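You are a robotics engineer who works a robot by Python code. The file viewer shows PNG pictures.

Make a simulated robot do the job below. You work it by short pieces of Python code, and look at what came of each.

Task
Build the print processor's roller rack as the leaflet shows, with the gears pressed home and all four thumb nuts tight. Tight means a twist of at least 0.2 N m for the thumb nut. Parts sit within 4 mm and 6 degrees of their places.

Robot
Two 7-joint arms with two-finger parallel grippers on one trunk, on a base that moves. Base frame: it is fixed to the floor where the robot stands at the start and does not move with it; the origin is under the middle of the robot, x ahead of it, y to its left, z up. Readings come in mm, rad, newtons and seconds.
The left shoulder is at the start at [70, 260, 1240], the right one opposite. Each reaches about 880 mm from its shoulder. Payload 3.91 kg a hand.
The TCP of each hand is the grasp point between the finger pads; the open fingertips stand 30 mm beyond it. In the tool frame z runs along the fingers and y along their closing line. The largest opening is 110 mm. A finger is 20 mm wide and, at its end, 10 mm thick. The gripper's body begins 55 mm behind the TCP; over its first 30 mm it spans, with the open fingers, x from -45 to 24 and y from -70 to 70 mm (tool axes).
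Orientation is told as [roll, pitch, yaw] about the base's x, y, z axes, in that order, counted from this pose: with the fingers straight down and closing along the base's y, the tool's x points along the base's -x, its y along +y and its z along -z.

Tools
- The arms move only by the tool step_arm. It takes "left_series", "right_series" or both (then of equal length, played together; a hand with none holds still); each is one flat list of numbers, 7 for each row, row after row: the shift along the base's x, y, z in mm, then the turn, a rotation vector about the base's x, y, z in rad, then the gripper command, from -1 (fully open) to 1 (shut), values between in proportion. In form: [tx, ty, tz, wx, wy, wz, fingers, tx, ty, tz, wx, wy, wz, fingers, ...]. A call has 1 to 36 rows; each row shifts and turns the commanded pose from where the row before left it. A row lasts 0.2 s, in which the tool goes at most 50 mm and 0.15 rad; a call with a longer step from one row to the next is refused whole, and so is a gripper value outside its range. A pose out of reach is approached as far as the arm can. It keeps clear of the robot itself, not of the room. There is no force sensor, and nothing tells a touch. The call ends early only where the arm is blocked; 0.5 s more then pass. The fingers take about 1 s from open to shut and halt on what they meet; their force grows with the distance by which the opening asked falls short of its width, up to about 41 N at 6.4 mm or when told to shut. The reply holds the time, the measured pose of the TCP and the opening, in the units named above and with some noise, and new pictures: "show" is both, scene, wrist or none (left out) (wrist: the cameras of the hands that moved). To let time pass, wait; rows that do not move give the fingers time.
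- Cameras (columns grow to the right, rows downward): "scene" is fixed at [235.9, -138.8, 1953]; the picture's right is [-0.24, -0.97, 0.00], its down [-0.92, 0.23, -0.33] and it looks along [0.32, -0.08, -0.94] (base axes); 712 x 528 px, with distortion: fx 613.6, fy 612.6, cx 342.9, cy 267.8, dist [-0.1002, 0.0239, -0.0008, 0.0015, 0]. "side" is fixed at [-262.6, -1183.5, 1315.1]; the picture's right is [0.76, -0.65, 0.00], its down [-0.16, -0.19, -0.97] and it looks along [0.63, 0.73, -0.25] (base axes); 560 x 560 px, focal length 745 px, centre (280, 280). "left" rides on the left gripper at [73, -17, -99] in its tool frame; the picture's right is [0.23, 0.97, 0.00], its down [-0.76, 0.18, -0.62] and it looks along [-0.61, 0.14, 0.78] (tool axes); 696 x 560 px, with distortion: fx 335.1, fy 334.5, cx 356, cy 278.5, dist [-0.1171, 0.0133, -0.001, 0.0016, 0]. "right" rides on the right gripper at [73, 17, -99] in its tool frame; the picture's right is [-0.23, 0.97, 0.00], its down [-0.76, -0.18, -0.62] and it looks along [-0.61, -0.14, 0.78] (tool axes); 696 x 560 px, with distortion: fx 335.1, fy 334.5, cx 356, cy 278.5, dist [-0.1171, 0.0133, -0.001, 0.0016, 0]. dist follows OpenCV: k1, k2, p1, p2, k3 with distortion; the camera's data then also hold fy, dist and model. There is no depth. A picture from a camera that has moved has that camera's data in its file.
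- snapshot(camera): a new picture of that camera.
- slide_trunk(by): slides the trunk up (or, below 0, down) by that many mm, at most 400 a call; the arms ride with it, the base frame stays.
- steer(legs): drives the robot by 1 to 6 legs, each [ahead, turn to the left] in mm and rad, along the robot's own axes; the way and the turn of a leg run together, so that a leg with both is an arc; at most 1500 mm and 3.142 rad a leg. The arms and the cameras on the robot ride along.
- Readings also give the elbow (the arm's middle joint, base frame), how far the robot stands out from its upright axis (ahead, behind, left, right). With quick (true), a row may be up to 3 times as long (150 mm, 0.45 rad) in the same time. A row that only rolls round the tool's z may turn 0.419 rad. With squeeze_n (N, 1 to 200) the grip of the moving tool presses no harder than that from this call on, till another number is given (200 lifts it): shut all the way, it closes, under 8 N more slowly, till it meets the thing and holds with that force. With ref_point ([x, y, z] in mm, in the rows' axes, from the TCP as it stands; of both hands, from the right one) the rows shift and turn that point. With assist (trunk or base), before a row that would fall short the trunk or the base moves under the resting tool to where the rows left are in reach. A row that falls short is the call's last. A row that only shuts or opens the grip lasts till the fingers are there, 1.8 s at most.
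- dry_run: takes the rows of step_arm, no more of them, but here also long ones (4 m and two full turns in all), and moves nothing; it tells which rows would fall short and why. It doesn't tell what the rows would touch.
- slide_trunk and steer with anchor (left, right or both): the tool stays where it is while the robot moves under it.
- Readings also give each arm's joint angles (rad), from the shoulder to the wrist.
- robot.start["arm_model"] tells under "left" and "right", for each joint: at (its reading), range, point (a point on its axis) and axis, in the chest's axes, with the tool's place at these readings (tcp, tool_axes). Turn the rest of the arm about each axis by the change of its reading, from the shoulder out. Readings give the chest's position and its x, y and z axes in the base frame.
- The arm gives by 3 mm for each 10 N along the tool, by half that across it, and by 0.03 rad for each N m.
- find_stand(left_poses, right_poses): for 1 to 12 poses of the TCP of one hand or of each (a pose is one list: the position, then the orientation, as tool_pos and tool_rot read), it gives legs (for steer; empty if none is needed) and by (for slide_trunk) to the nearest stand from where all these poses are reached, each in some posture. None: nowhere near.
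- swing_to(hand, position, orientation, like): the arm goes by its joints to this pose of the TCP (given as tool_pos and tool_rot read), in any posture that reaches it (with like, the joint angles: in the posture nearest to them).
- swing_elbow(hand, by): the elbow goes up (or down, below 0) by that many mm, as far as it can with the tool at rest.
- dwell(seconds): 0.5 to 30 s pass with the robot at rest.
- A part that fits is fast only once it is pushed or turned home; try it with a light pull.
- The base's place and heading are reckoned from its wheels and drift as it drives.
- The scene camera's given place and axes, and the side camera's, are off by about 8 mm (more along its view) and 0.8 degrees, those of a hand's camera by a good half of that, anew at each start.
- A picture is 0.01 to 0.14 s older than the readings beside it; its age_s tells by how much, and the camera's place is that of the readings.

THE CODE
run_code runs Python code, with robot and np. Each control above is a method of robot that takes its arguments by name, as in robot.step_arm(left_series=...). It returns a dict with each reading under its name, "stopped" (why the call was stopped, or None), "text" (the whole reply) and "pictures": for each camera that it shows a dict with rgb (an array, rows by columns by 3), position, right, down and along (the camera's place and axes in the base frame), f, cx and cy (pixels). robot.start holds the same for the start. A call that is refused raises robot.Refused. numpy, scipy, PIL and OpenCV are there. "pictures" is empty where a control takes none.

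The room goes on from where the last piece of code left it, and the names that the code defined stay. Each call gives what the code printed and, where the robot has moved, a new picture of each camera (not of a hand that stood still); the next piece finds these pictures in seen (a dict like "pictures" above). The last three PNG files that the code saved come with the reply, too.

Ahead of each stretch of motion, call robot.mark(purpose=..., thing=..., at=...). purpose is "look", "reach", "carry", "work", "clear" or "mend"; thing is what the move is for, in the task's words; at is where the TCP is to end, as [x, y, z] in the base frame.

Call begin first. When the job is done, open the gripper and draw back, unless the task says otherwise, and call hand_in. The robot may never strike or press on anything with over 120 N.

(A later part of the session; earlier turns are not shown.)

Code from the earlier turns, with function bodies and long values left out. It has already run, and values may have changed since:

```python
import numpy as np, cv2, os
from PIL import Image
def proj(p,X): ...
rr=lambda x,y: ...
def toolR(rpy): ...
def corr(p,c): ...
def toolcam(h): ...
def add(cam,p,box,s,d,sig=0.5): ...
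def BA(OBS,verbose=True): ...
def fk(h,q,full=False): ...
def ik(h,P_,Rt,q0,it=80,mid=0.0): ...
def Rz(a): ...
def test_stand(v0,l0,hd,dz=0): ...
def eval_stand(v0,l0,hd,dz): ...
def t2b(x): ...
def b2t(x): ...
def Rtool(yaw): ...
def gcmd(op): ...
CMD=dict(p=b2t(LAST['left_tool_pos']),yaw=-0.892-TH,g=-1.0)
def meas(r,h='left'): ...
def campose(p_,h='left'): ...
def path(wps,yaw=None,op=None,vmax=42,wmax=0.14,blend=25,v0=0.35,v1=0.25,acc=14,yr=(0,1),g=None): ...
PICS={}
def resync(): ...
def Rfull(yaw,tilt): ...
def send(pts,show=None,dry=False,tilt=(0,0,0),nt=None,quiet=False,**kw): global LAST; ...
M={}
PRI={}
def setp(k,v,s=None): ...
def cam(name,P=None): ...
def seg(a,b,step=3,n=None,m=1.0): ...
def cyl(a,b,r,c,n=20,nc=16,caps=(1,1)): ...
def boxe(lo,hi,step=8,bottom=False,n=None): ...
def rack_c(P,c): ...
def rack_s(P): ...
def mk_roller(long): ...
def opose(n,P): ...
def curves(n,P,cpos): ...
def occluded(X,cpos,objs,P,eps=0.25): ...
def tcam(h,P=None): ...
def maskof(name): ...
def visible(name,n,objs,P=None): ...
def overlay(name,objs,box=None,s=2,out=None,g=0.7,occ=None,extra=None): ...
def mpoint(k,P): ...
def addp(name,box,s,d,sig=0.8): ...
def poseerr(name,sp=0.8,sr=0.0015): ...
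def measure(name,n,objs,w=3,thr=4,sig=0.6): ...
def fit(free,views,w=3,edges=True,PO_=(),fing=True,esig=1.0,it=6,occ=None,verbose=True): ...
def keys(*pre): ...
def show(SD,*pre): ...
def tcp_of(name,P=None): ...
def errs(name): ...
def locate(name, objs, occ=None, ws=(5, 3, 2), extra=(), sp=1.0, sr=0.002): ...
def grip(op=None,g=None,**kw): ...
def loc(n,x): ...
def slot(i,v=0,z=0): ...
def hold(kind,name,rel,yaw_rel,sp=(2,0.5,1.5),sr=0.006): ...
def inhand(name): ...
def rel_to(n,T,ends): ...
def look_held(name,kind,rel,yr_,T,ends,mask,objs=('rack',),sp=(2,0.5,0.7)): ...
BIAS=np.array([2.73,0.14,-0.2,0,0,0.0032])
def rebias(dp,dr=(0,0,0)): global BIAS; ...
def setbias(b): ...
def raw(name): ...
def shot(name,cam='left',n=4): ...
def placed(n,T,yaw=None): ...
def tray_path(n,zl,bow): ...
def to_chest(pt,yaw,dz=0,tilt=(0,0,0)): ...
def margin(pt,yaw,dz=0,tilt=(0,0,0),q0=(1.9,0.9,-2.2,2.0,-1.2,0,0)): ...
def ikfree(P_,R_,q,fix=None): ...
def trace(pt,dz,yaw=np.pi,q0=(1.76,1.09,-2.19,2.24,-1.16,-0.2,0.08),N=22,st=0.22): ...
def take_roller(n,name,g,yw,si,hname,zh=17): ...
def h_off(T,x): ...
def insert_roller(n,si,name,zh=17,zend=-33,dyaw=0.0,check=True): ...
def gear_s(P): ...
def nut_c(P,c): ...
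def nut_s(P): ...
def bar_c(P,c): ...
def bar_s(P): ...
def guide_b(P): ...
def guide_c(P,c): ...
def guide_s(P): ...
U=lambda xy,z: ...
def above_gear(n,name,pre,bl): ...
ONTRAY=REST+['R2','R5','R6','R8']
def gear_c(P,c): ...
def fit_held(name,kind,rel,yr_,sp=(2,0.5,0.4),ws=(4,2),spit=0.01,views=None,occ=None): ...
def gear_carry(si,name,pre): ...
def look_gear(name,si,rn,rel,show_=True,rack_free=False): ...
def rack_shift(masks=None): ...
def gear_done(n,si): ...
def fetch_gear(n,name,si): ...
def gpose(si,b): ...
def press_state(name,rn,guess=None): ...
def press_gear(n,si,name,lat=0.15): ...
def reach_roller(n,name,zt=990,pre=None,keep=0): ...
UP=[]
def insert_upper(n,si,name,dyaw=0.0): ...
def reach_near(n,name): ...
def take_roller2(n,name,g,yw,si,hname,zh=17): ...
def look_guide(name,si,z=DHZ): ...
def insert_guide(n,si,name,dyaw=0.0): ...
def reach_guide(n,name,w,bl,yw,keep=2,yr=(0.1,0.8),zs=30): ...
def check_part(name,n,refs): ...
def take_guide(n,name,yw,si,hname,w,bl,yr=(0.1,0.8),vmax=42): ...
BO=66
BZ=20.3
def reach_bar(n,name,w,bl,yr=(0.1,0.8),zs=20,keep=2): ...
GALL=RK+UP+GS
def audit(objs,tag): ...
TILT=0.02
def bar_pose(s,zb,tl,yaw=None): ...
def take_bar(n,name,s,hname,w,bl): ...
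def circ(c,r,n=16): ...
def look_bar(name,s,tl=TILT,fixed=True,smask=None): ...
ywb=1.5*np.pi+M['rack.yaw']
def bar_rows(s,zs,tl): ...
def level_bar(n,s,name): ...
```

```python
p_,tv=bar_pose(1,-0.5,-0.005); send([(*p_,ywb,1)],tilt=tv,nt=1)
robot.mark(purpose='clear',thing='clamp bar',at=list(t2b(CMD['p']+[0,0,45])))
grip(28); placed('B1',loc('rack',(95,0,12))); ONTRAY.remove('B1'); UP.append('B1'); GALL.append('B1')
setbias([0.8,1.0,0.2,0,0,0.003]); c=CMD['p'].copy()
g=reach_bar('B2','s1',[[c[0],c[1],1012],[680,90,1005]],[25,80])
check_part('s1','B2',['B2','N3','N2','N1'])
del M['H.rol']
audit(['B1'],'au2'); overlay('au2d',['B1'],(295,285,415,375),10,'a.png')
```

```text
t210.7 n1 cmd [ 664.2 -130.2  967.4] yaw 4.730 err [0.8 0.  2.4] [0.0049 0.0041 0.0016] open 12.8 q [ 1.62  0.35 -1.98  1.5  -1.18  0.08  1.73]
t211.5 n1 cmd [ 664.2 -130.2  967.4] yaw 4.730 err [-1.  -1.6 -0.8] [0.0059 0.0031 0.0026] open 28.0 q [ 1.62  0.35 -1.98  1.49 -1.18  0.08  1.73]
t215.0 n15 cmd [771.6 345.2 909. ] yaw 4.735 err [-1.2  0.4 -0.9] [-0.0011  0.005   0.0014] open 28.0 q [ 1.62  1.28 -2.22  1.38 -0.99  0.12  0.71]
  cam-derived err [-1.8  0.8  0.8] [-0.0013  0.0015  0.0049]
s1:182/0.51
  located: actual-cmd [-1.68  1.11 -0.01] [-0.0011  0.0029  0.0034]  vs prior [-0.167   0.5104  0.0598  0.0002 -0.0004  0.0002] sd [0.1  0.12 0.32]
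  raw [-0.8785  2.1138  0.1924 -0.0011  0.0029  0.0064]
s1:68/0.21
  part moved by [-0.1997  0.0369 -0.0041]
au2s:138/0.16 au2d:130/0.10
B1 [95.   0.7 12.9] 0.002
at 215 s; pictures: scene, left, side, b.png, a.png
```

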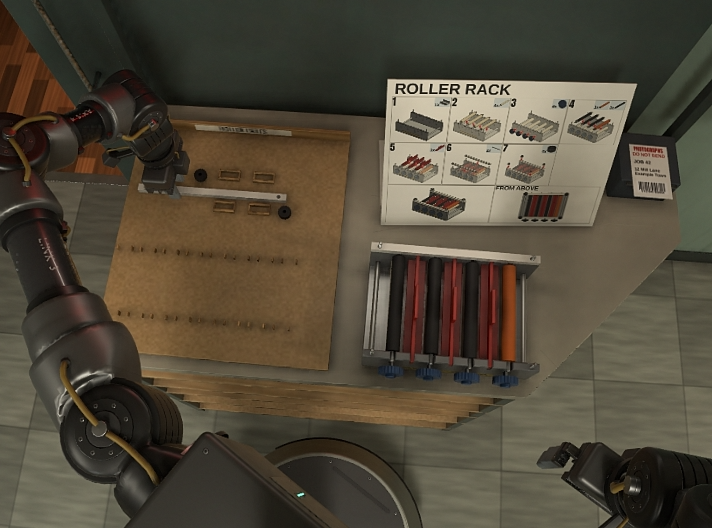

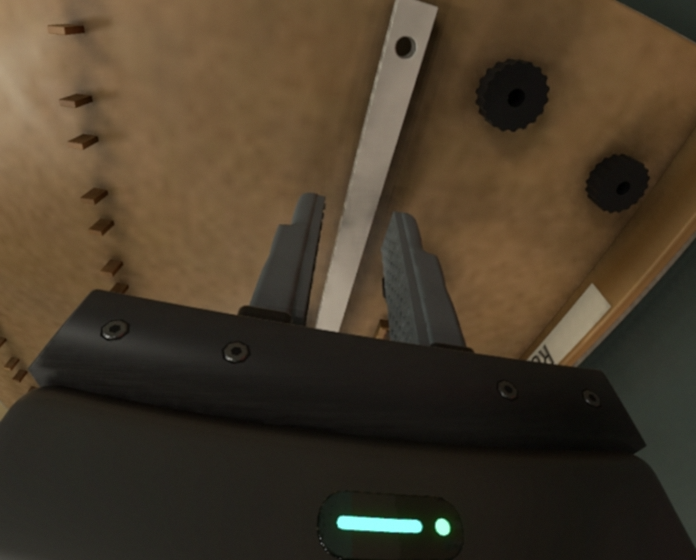

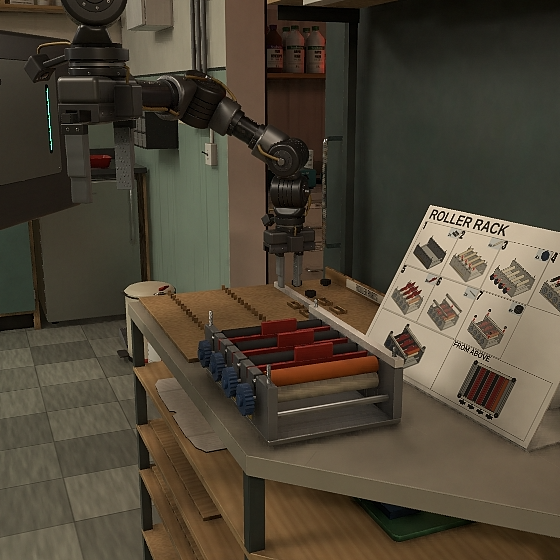

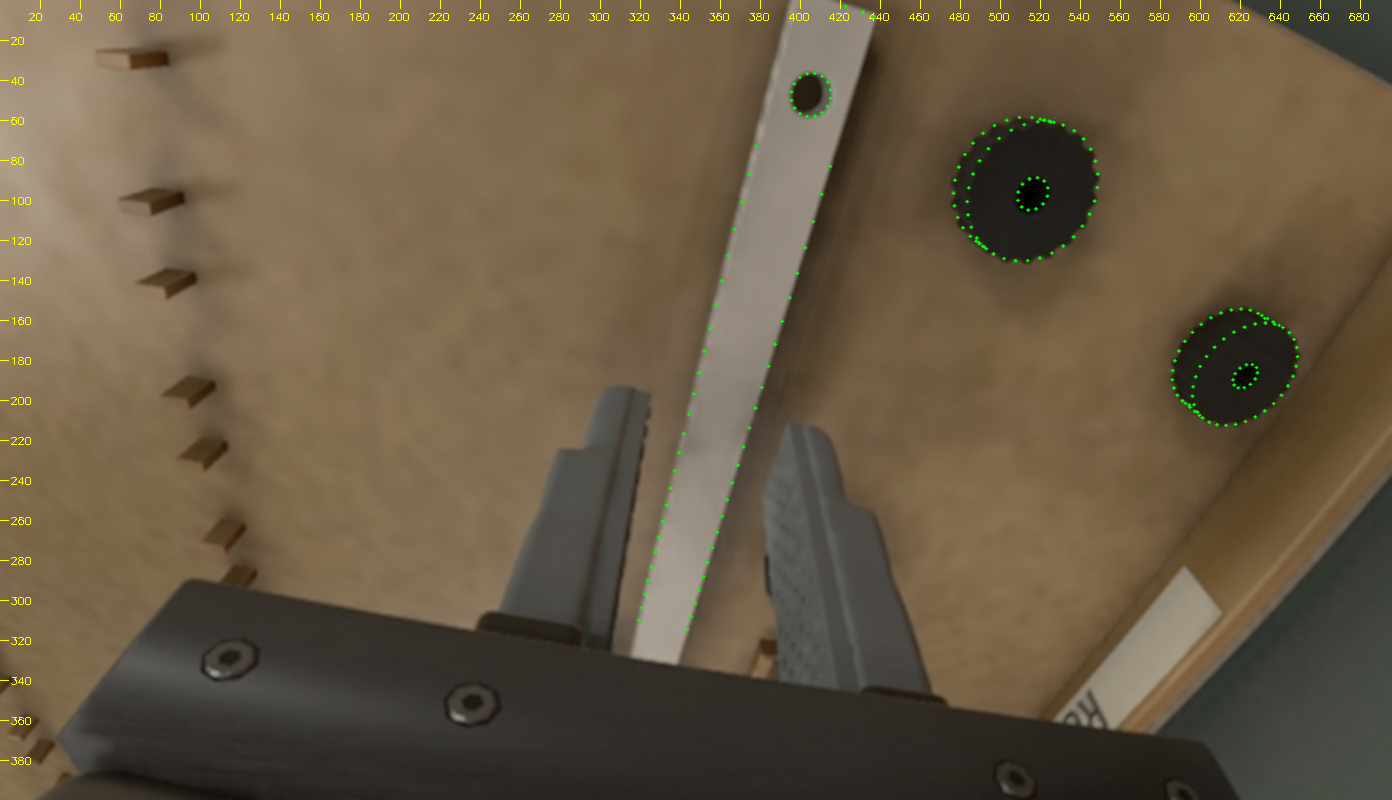

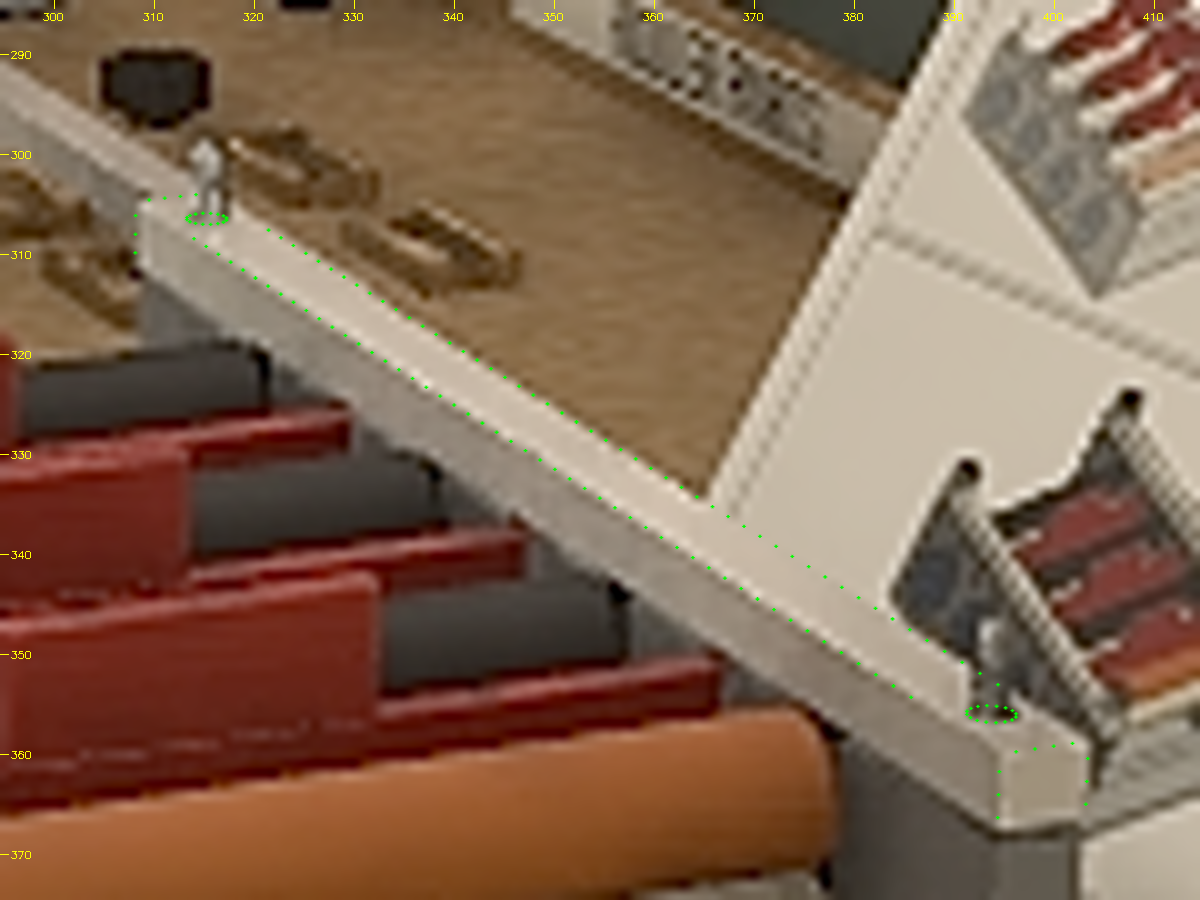

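```python
take_bar('B2','s1',-1,'s2',[[0,0,1005],[650,150,1016],[560,-60,1016]],[50,70,70])
o=look_bar('s2',-1)
overlay('s2',['rack','H','D1','D2','R8','R2'],(0,0,696,400),2,'b.png',occ=GALL+['H'])
```

```text
t216.7 n4 cmd [771.7 345.2 889. ] yaw 4.731 err [ 2.1 -0.2  0.5] [-0.      0.001   0.0005] open 13.0 q [ 1.55  1.25 -2.22  1.34 -0.92  0.14  0.71]
t221.2 n20 cmd [ 474.1 -132.7 1000.7] yaw 4.730 err [ 3.3 -1.5 -2.1] [-0.0181  0.0026  0.0055] open 13.0 q [ 1.66  0.19 -1.91  2.08 -1.24 -0.09  2.43]
  cam-derived err [ 1.8 -0.9  1.5] [-0.0187  0.0026  0.0057]
s2:394/0.39
  located: actual-cmd [ 2.43 -0.3  -0.16] [-0.018   0.0043  0.0059]  vs prior [-0.1402  0.8931  0.1311  0.0003  0.0016  0.0002] sd [0.15 0.16 0.27]
s2:39/0.37
  hand: mouth-stud top: left [ 1.85 -0.21  5.91] right [ 3.68  0.02 10.04] rol -0.0153
s2:39/0.47 s2s:110/0.32 s2d:82/0.15
  all: mouth-stud top: left [ 1.96 -0.2   5.08] right [3.72 0.04 9.23] rol -0.0154
at 221 s; pictures: scene, left, side, a.png, b.png
```

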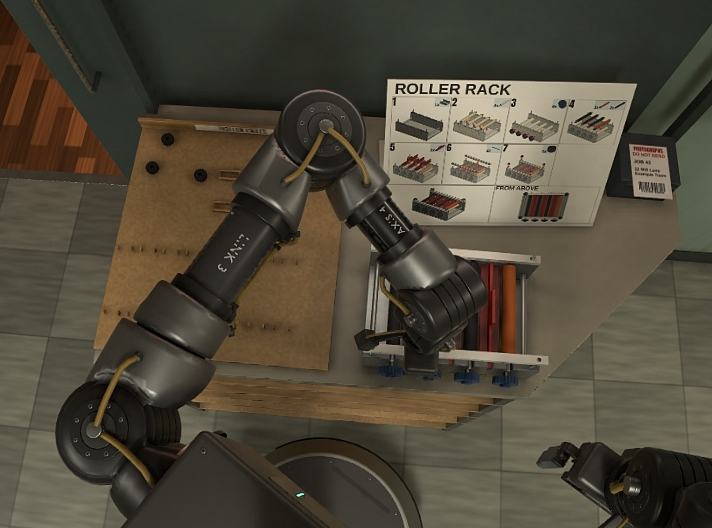

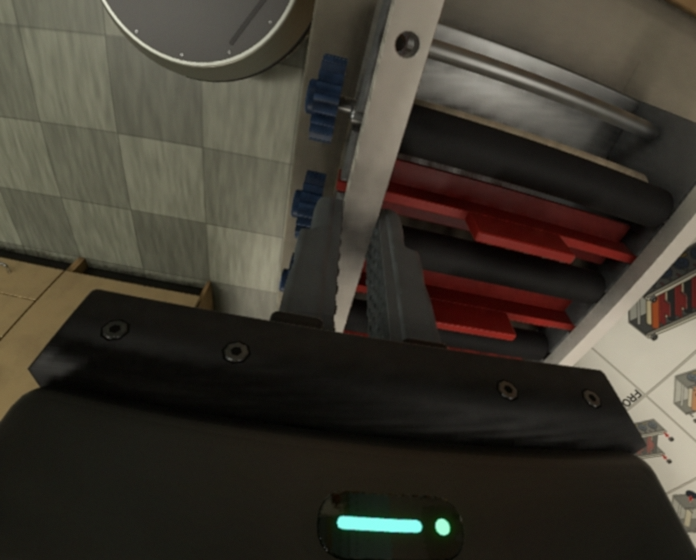

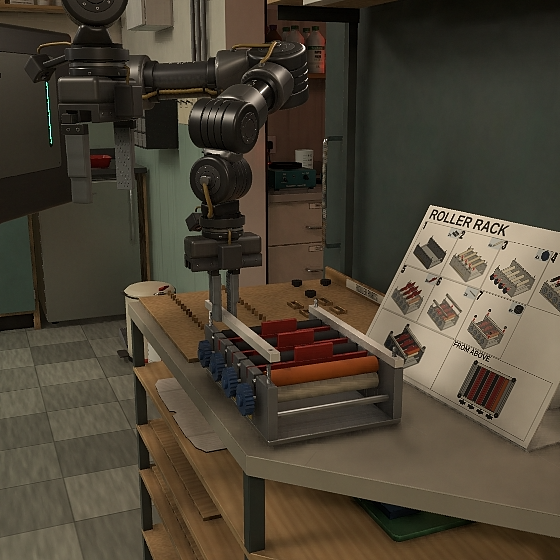

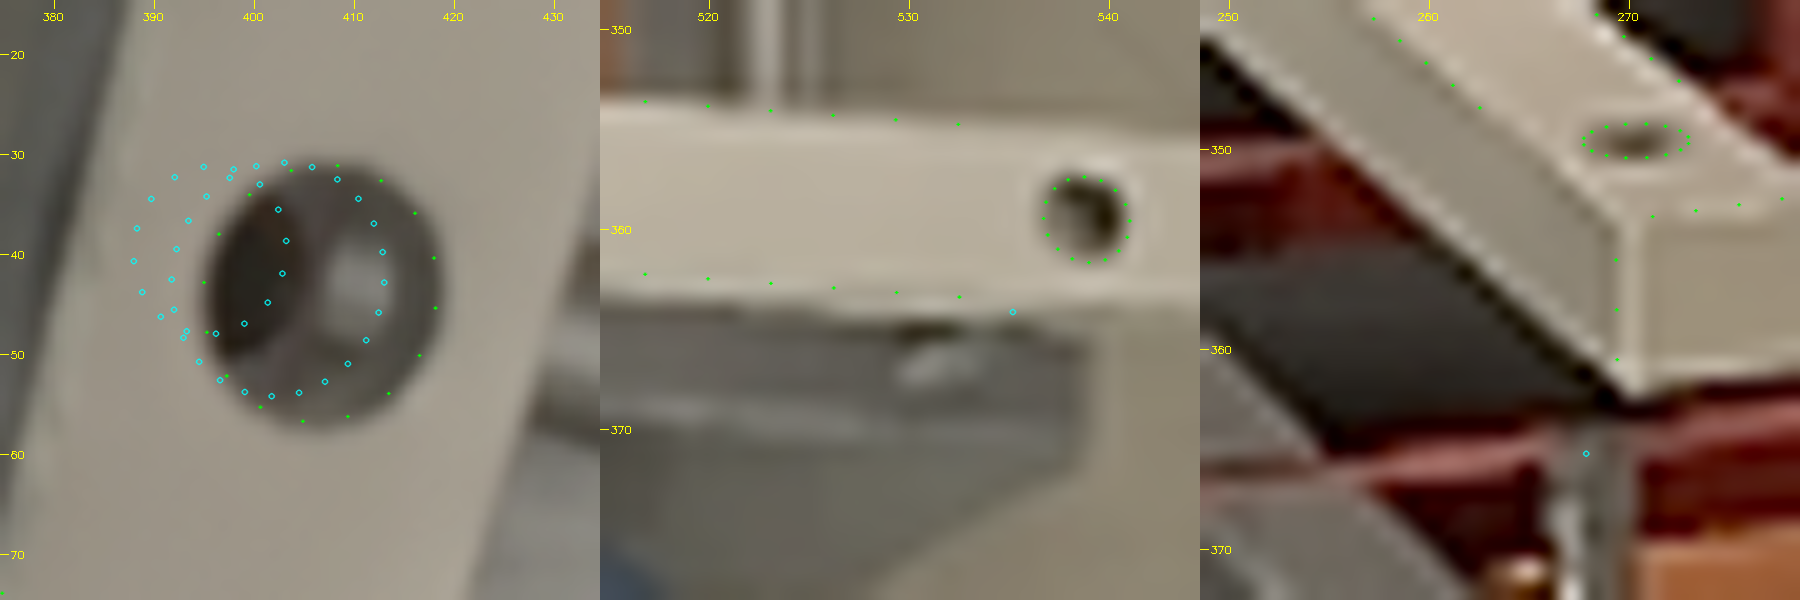

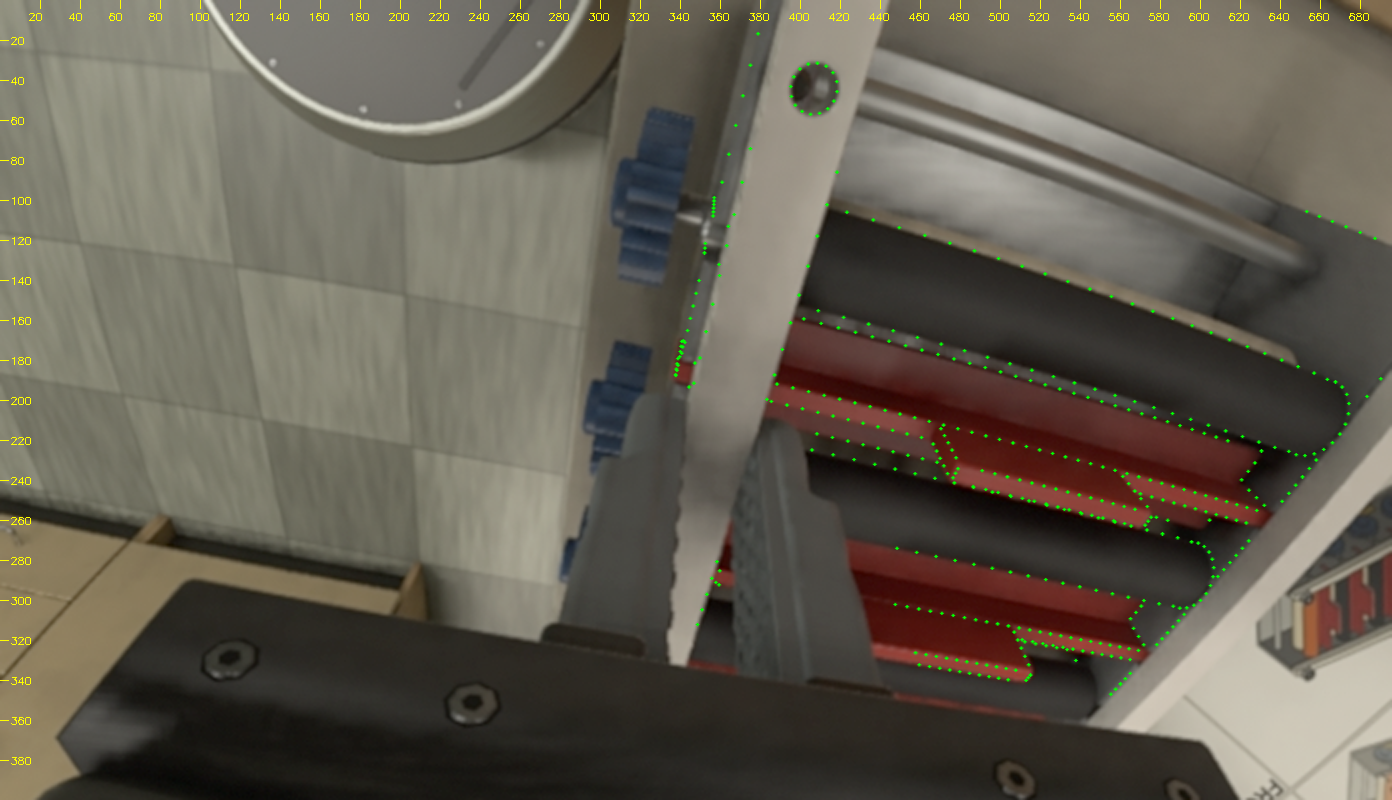

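```python
import inspect
print(CMD,TILT,ywb,BIAS)
robot.mark(purpose='carry',thing='clamp bar',at=list(t2b(bar_pose(-1,0.2,0)[0])))
rebias((1.9,0,0),(0,0,0.0045))
print(CMD)
send(bar_rows(-1,(29,27.3),TILT),tilt=bar_pose(-1,0,TILT)[1])
n='s3'; shot(n);shot(n+'s','scene',8);shot(n+'d','side',8); o=look_bar(n,-1)
```

```text
{'p': array([ 474.09942741, -132.7300453 , 1000.65249203]), 'yaw': np.float64(4.7302290594590835), 'g': 1.0, 'tilt': array([-0.01999682, -0.00035678,  0.        ])} 0.02 4.7302290594590835 [0.8   1.2   0.4   0.    0.    0.003]
{'p': array([ 475.99942741, -132.7300453 , 1000.65249203]), 'yaw': np.float64(4.734729059459084), 'g': 1.0, 'tilt': array([-0.01999682, -0.00035678,  0.        ])}
t222.8 n2 cmd [ 474.1 -132.7  997. ] yaw 4.730 err [-1.4 -0.9 -0.7] [-0.017   0.0007 -0.0045] open 13.0 q [ 1.65  0.18 -1.91  2.08 -1.24 -0.1   2.44]
  cam-derived err [-2.8  0.1  1. ] [-0.0188  0.0021 -0.0033]
s3:340/0.42
  located: actual-cmd [-1.88  0.18  0.36] [-0.0176  0.0026 -0.0033]  vs prior [0.1793 0.6094 0.1912 0.0003 0.0012 0.0006] sd [0.27 0.16 0.29]
s3:39/0.26
  hand: mouth-stud top: left [-1.91  0.46  3.07] right [-2.33  0.68  6.86] rol -0.0140
s3:39/0.34 s3s:108/0.23 s3d:82/0.12
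  all: mouth-stud top: left [-1.87  0.48  2.7 ] right [-2.12  0.7   6.34] rol -0.0135
at 223 s; pictures: scene, left, side, a.png
```

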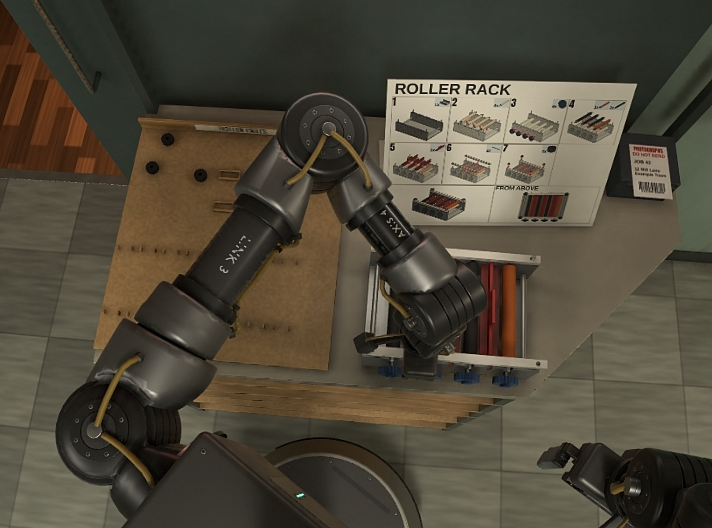

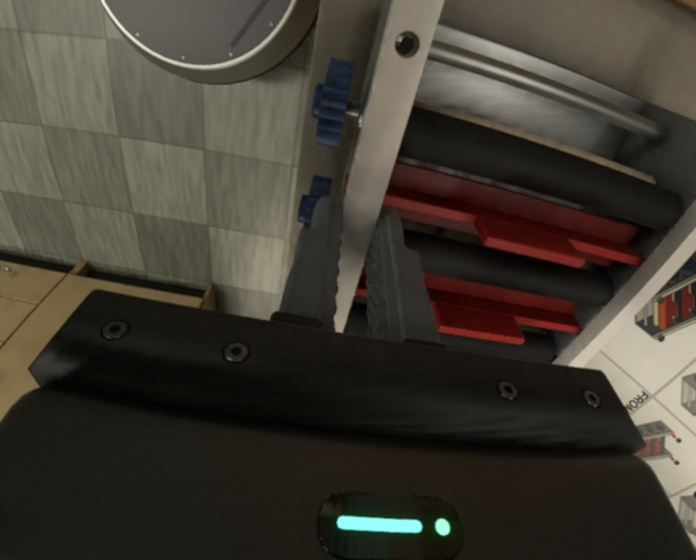

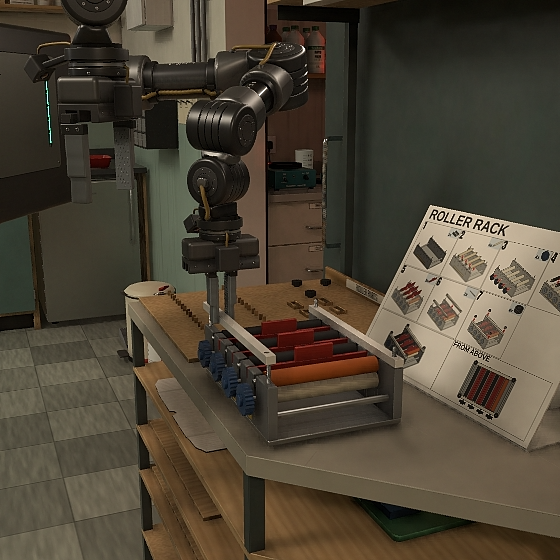

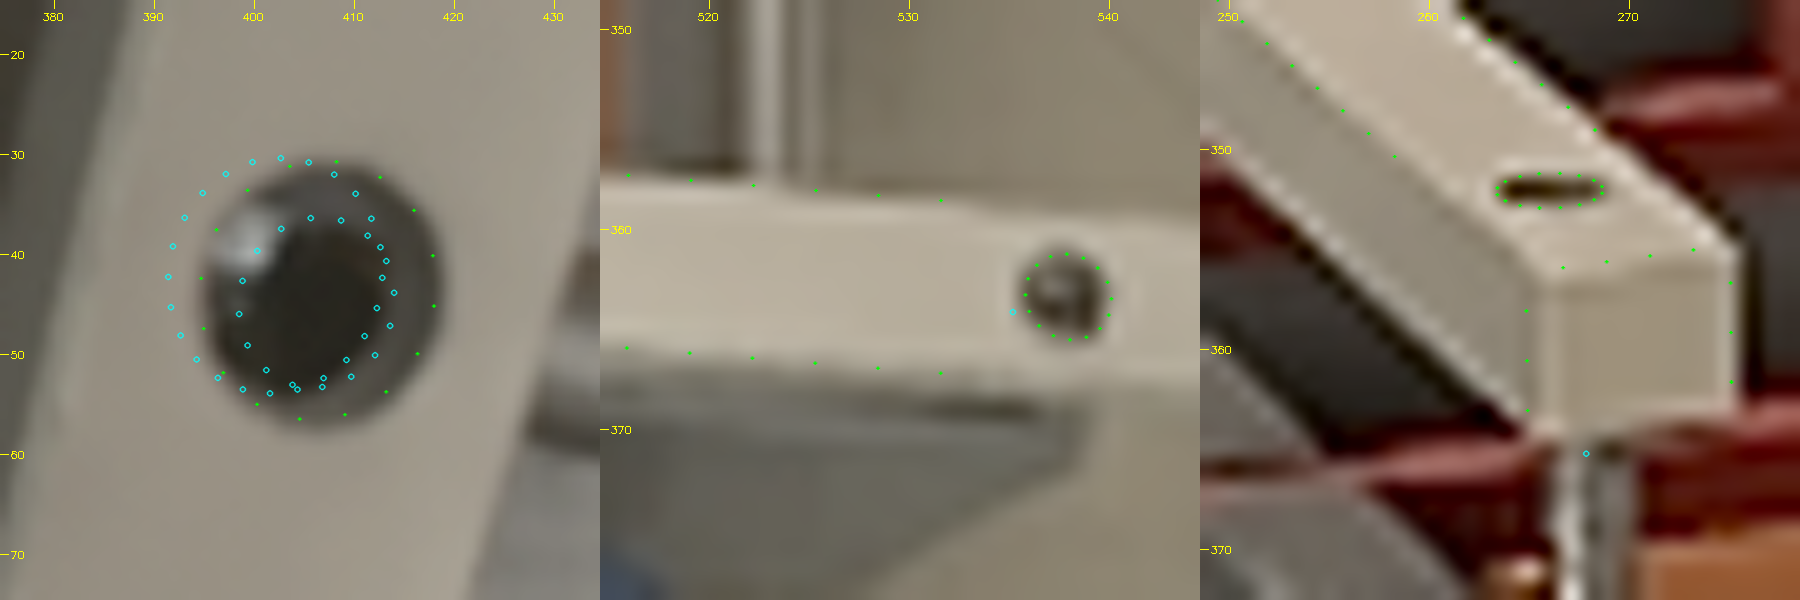

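```python
rebias((-1.1,0.3,0),(0,0,0))
send(bar_rows(-1,(25.5,),TILT),tilt=bar_pose(-1,0,TILT)[1])
n='s4'; shot(n);shot(n+'s','scene',8);shot(n+'d','side',8); o=look_bar(n,-1)
```

```text
t223.4 n1 cmd [ 474.1 -132.7  995.2] yaw 4.730 err [-0.5 -1.2 -0.1] [-0.016   0.0008 -0.0045] open 13.0 q [ 1.65  0.18 -1.91  2.07 -1.24 -0.1   2.43]
  cam-derived err [-0.9  0.5  1.1] [-0.0173  0.0015 -0.0032]
s4:375/0.48
  located: actual-cmd [-1.52 -0.67  1.14] [-0.0164  0.0016 -0.003 ]  vs prior [-0.8194 -0.3123  0.6202  0.0002  0.0005  0.0008] sd [0.13 0.16 0.3 ]
s4:38/0.30
  hand: mouth-stud top: left [-1.29 -0.63  1.27] right [-2.17 -0.39  5.9 ] rol -0.0172
s4:37/0.49 s4s:107/0.28 s4d:81/0.07
  all: mouth-stud top: left [-1.38 -0.52  1.38] right [-1.53 -0.3   5.15] rol -0.0140
at 223 s; pictures: scene, side, a.png
```

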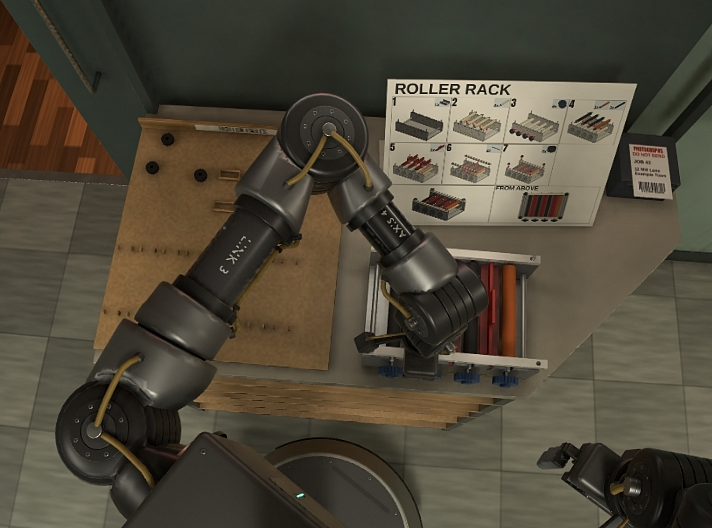

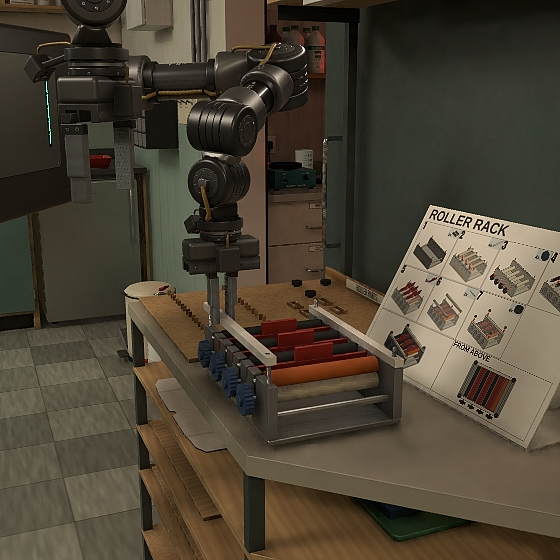

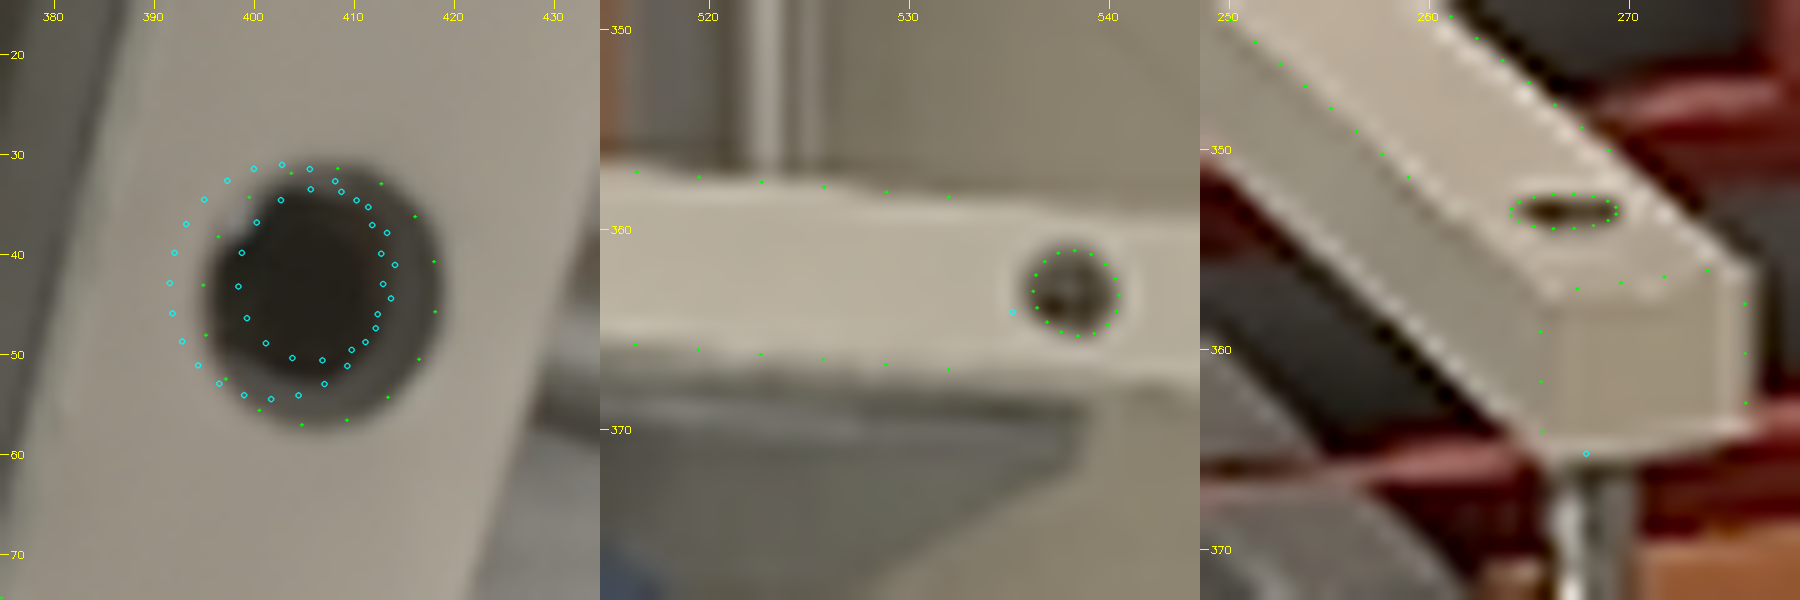

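```python
rebias((-1.15,-0.35,0.8),(0,0,0))
send(bar_rows(-1,(25.8,24,22.3),TILT),tilt=bar_pose(-1,0,TILT)[1])
n='s5'; shot(n);shot(n+'s','scene',8);shot(n+'d','side',8); o=look_bar(n,-1)
```

```text
t224.2 n3 cmd [ 474.1 -132.7  992. ] yaw 4.730 err [ 0.3 -0.2 -2.4] [-0.017   0.0007 -0.0045] open 13.0 q [ 1.64  0.19 -1.92  2.07 -1.23 -0.11  2.42]
  cam-derived err [ 0.2  0.9 -0.3] [-0.0194  0.0005 -0.004 ]
s5:341/0.45
  located: actual-cmd [-1.13  0.08 -0.62] [-0.0179  0.001  -0.0025]  vs prior [-1.3858 -0.2551  0.7264  0.0003  0.0004  0.0017] sd [0.13 0.16 0.3 ]
s5:39/0.36
  hand: mouth-stud top: left [-1.04  0.22 -3.32] right [-1.57  0.46  0.91] rol -0.0157
s5:39/0.48 s5s:108/0.41 s5d:82/0.11
  all: mouth-stud top: left [-1.17  0.3  -3.08] right [-0.75  0.53  1.1 ] rol -0.0155
at 224 s; pictures: scene, left, side, a.png
```

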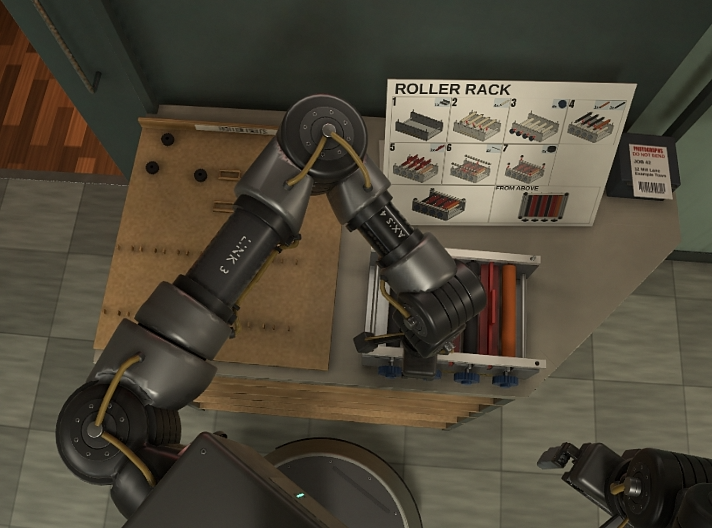

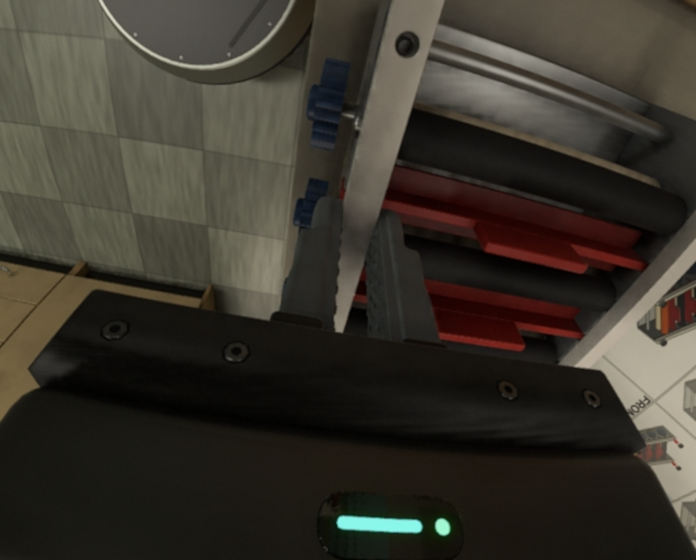

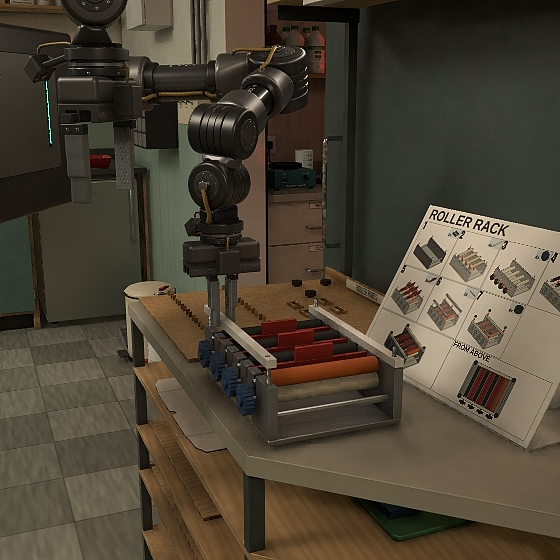

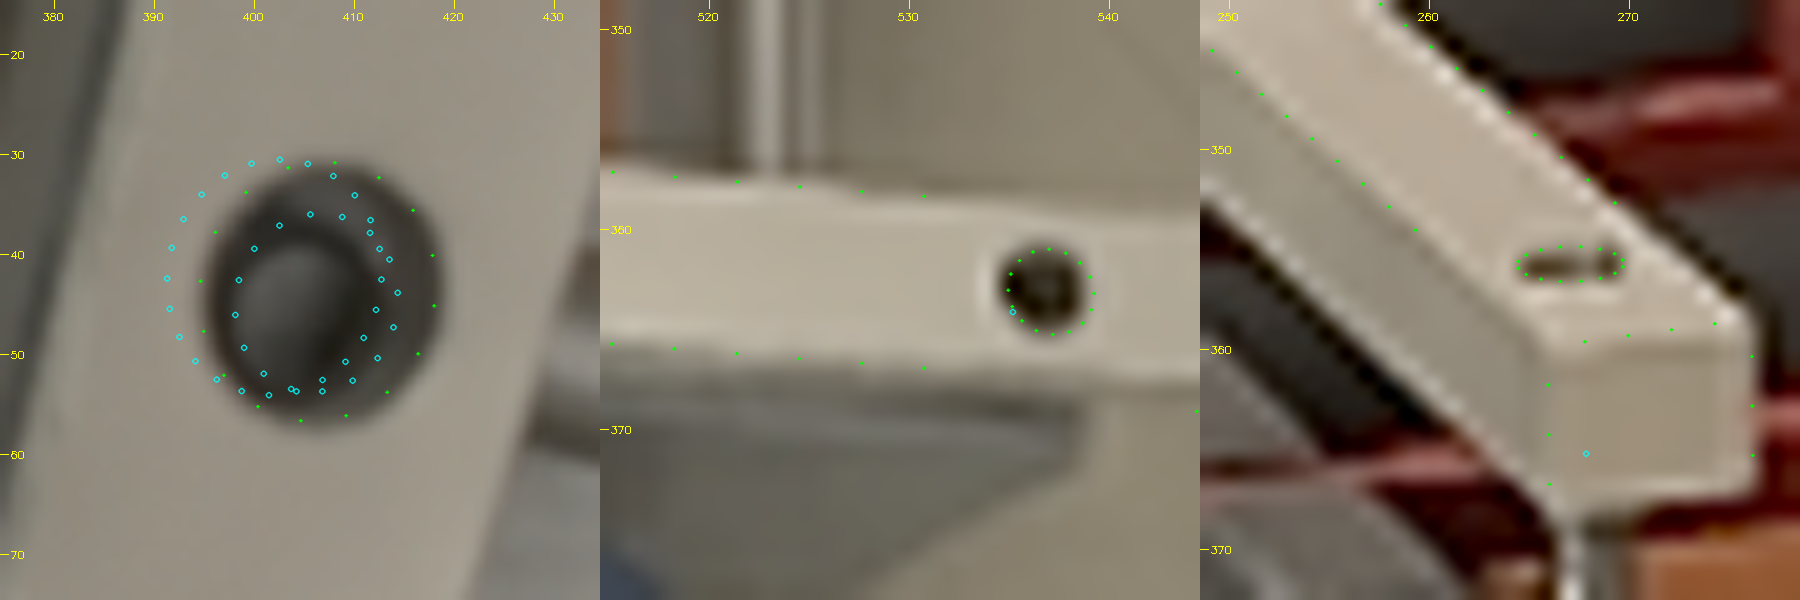

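```python
rebias((-0.4,0.1,0),(0,0,0))
s=-1; name='s6'
send([(*bar_pose(s,z,tl)[0],ywb,1) for z,tl in((22,TILT*2/3),(21.5,TILT/3),(20.5,0))],tilt=(0,0,0),nt=3)
shot(name); shot(name+'s','scene',6); shot(name+'d','side',6)
o=look_bar(name,s,tl=0)
```

```text
t225.2 n3 cmd [ 474.1 -133.4  988.8] yaw 4.730 err [ 0.4 -1.3 -1.5] [ 0.0029  0.005  -0.0044] open 13.0 q [ 1.63  0.18 -1.92  2.05 -1.24 -0.1   2.41]
  cam-derived err [-0.2  0.7 -0.9] [-0.0001  0.0041 -0.0043]
s6:326/0.42
  located: actual-cmd [-0.85  0.21 -0.87] [ 0.0018  0.0048 -0.0035]  vs prior [-0.9413  0.4869  0.34    0.0004  0.0002  0.0009] sd [0.13 0.15 0.29]
s6:39/0.30
  hand: mouth-stud top: left [-0.75  0.37 -5.41] right [-1.5   0.57 -6.55] rol 0.0042
s6:39/0.47 s6s:108/0.33 s6d:83/0.12
  all: mouth-stud top: left [-0.89  0.45 -5.22] right [-0.55  0.65 -7.02] rol 0.0067
at 225 s; pictures: scene, left, side, a.png
```

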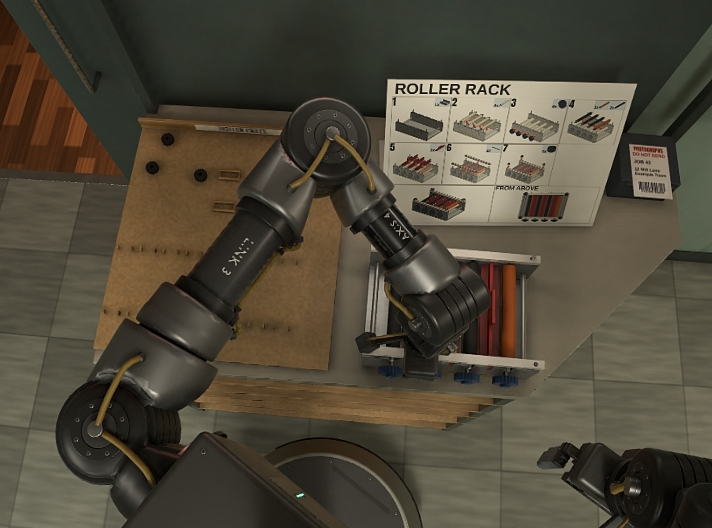

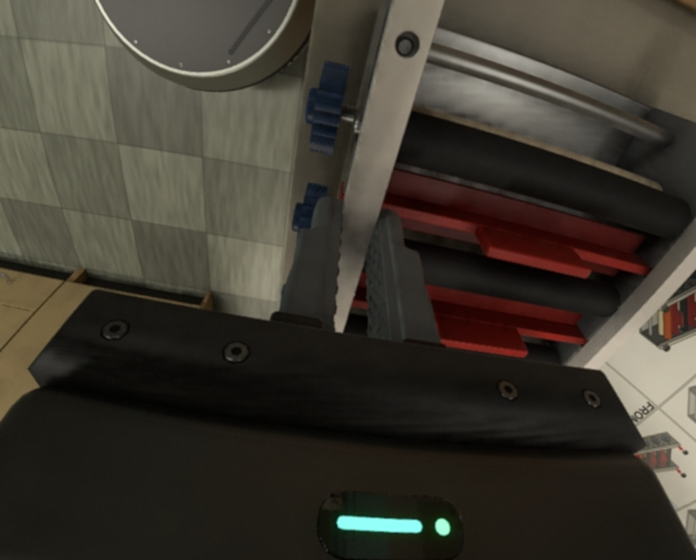

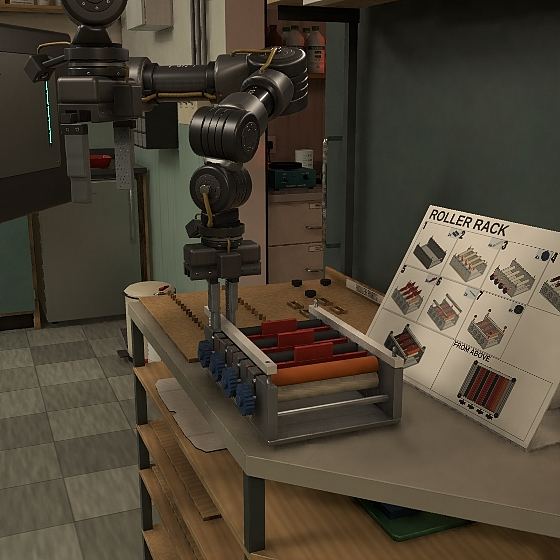

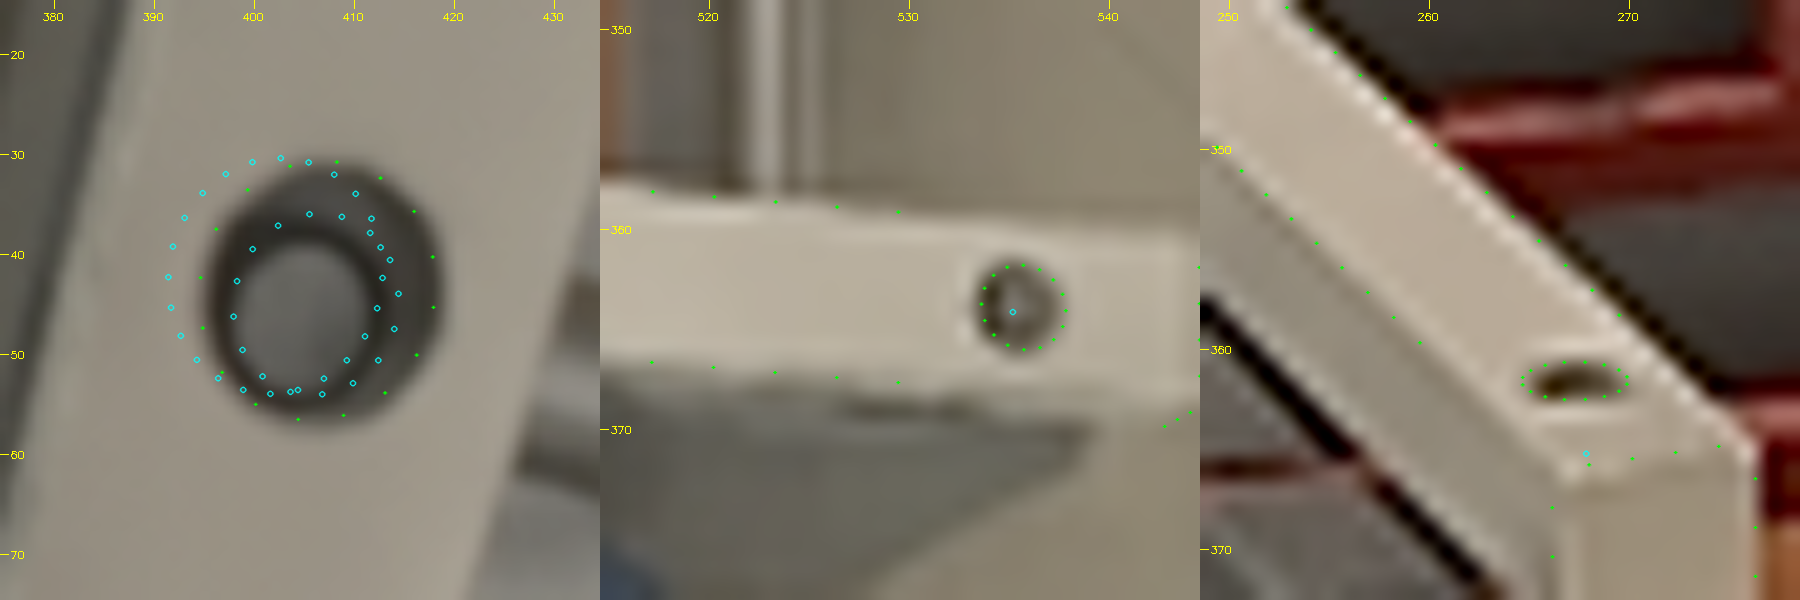

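```python
rebias((0,0,0.7*(o[0][2]*0.75+o[1][2]*0.25+5.5)))
tl=0.003
send(bar_rows(s,(15,8,3,0.2),tl),tilt=bar_pose(s,0,tl)[1],nt=2)
name='s7'; shot(name); shot(name+'s','scene',6); shot(name+'d','side',6)
o=look_bar(name,s,tl=0)
```

```text
t226.2 n4 cmd [ 474.1 -133.3  968.7] yaw 4.730 err [ 1.4 -0.9  0.9] [ 0.001   0.003  -0.0044] open 13.0 q [ 1.59  0.18 -1.94  2.02 -1.23 -0.14  2.39]
  cam-derived err [-0.8 -1.1  2.3] [-0.0009  0.0057 -0.0039]
s7:249/0.35
  located: actual-cmd [0.37 0.11 0.85] [ 0.0006  0.0049 -0.0037]  vs prior [ 0.0787  1.1106 -0.7482  0.0005  0.0006  0.0005] sd [0.2  0.15 0.28]
s7:33/0.32
  hand: mouth-stud top: left [  0.22   0.08 -23.38] right [  0.02   0.28 -24.8 ] rol 0.0053
s7:33/0.37 s7s:99/0.25 s7d:75/0.06
  all: mouth-stud top: left [  0.24   0.11 -23.46] right [ -0.37   0.32 -24.29] rol 0.0031
at 226 s; pictures: scene, left, side, a.png
```

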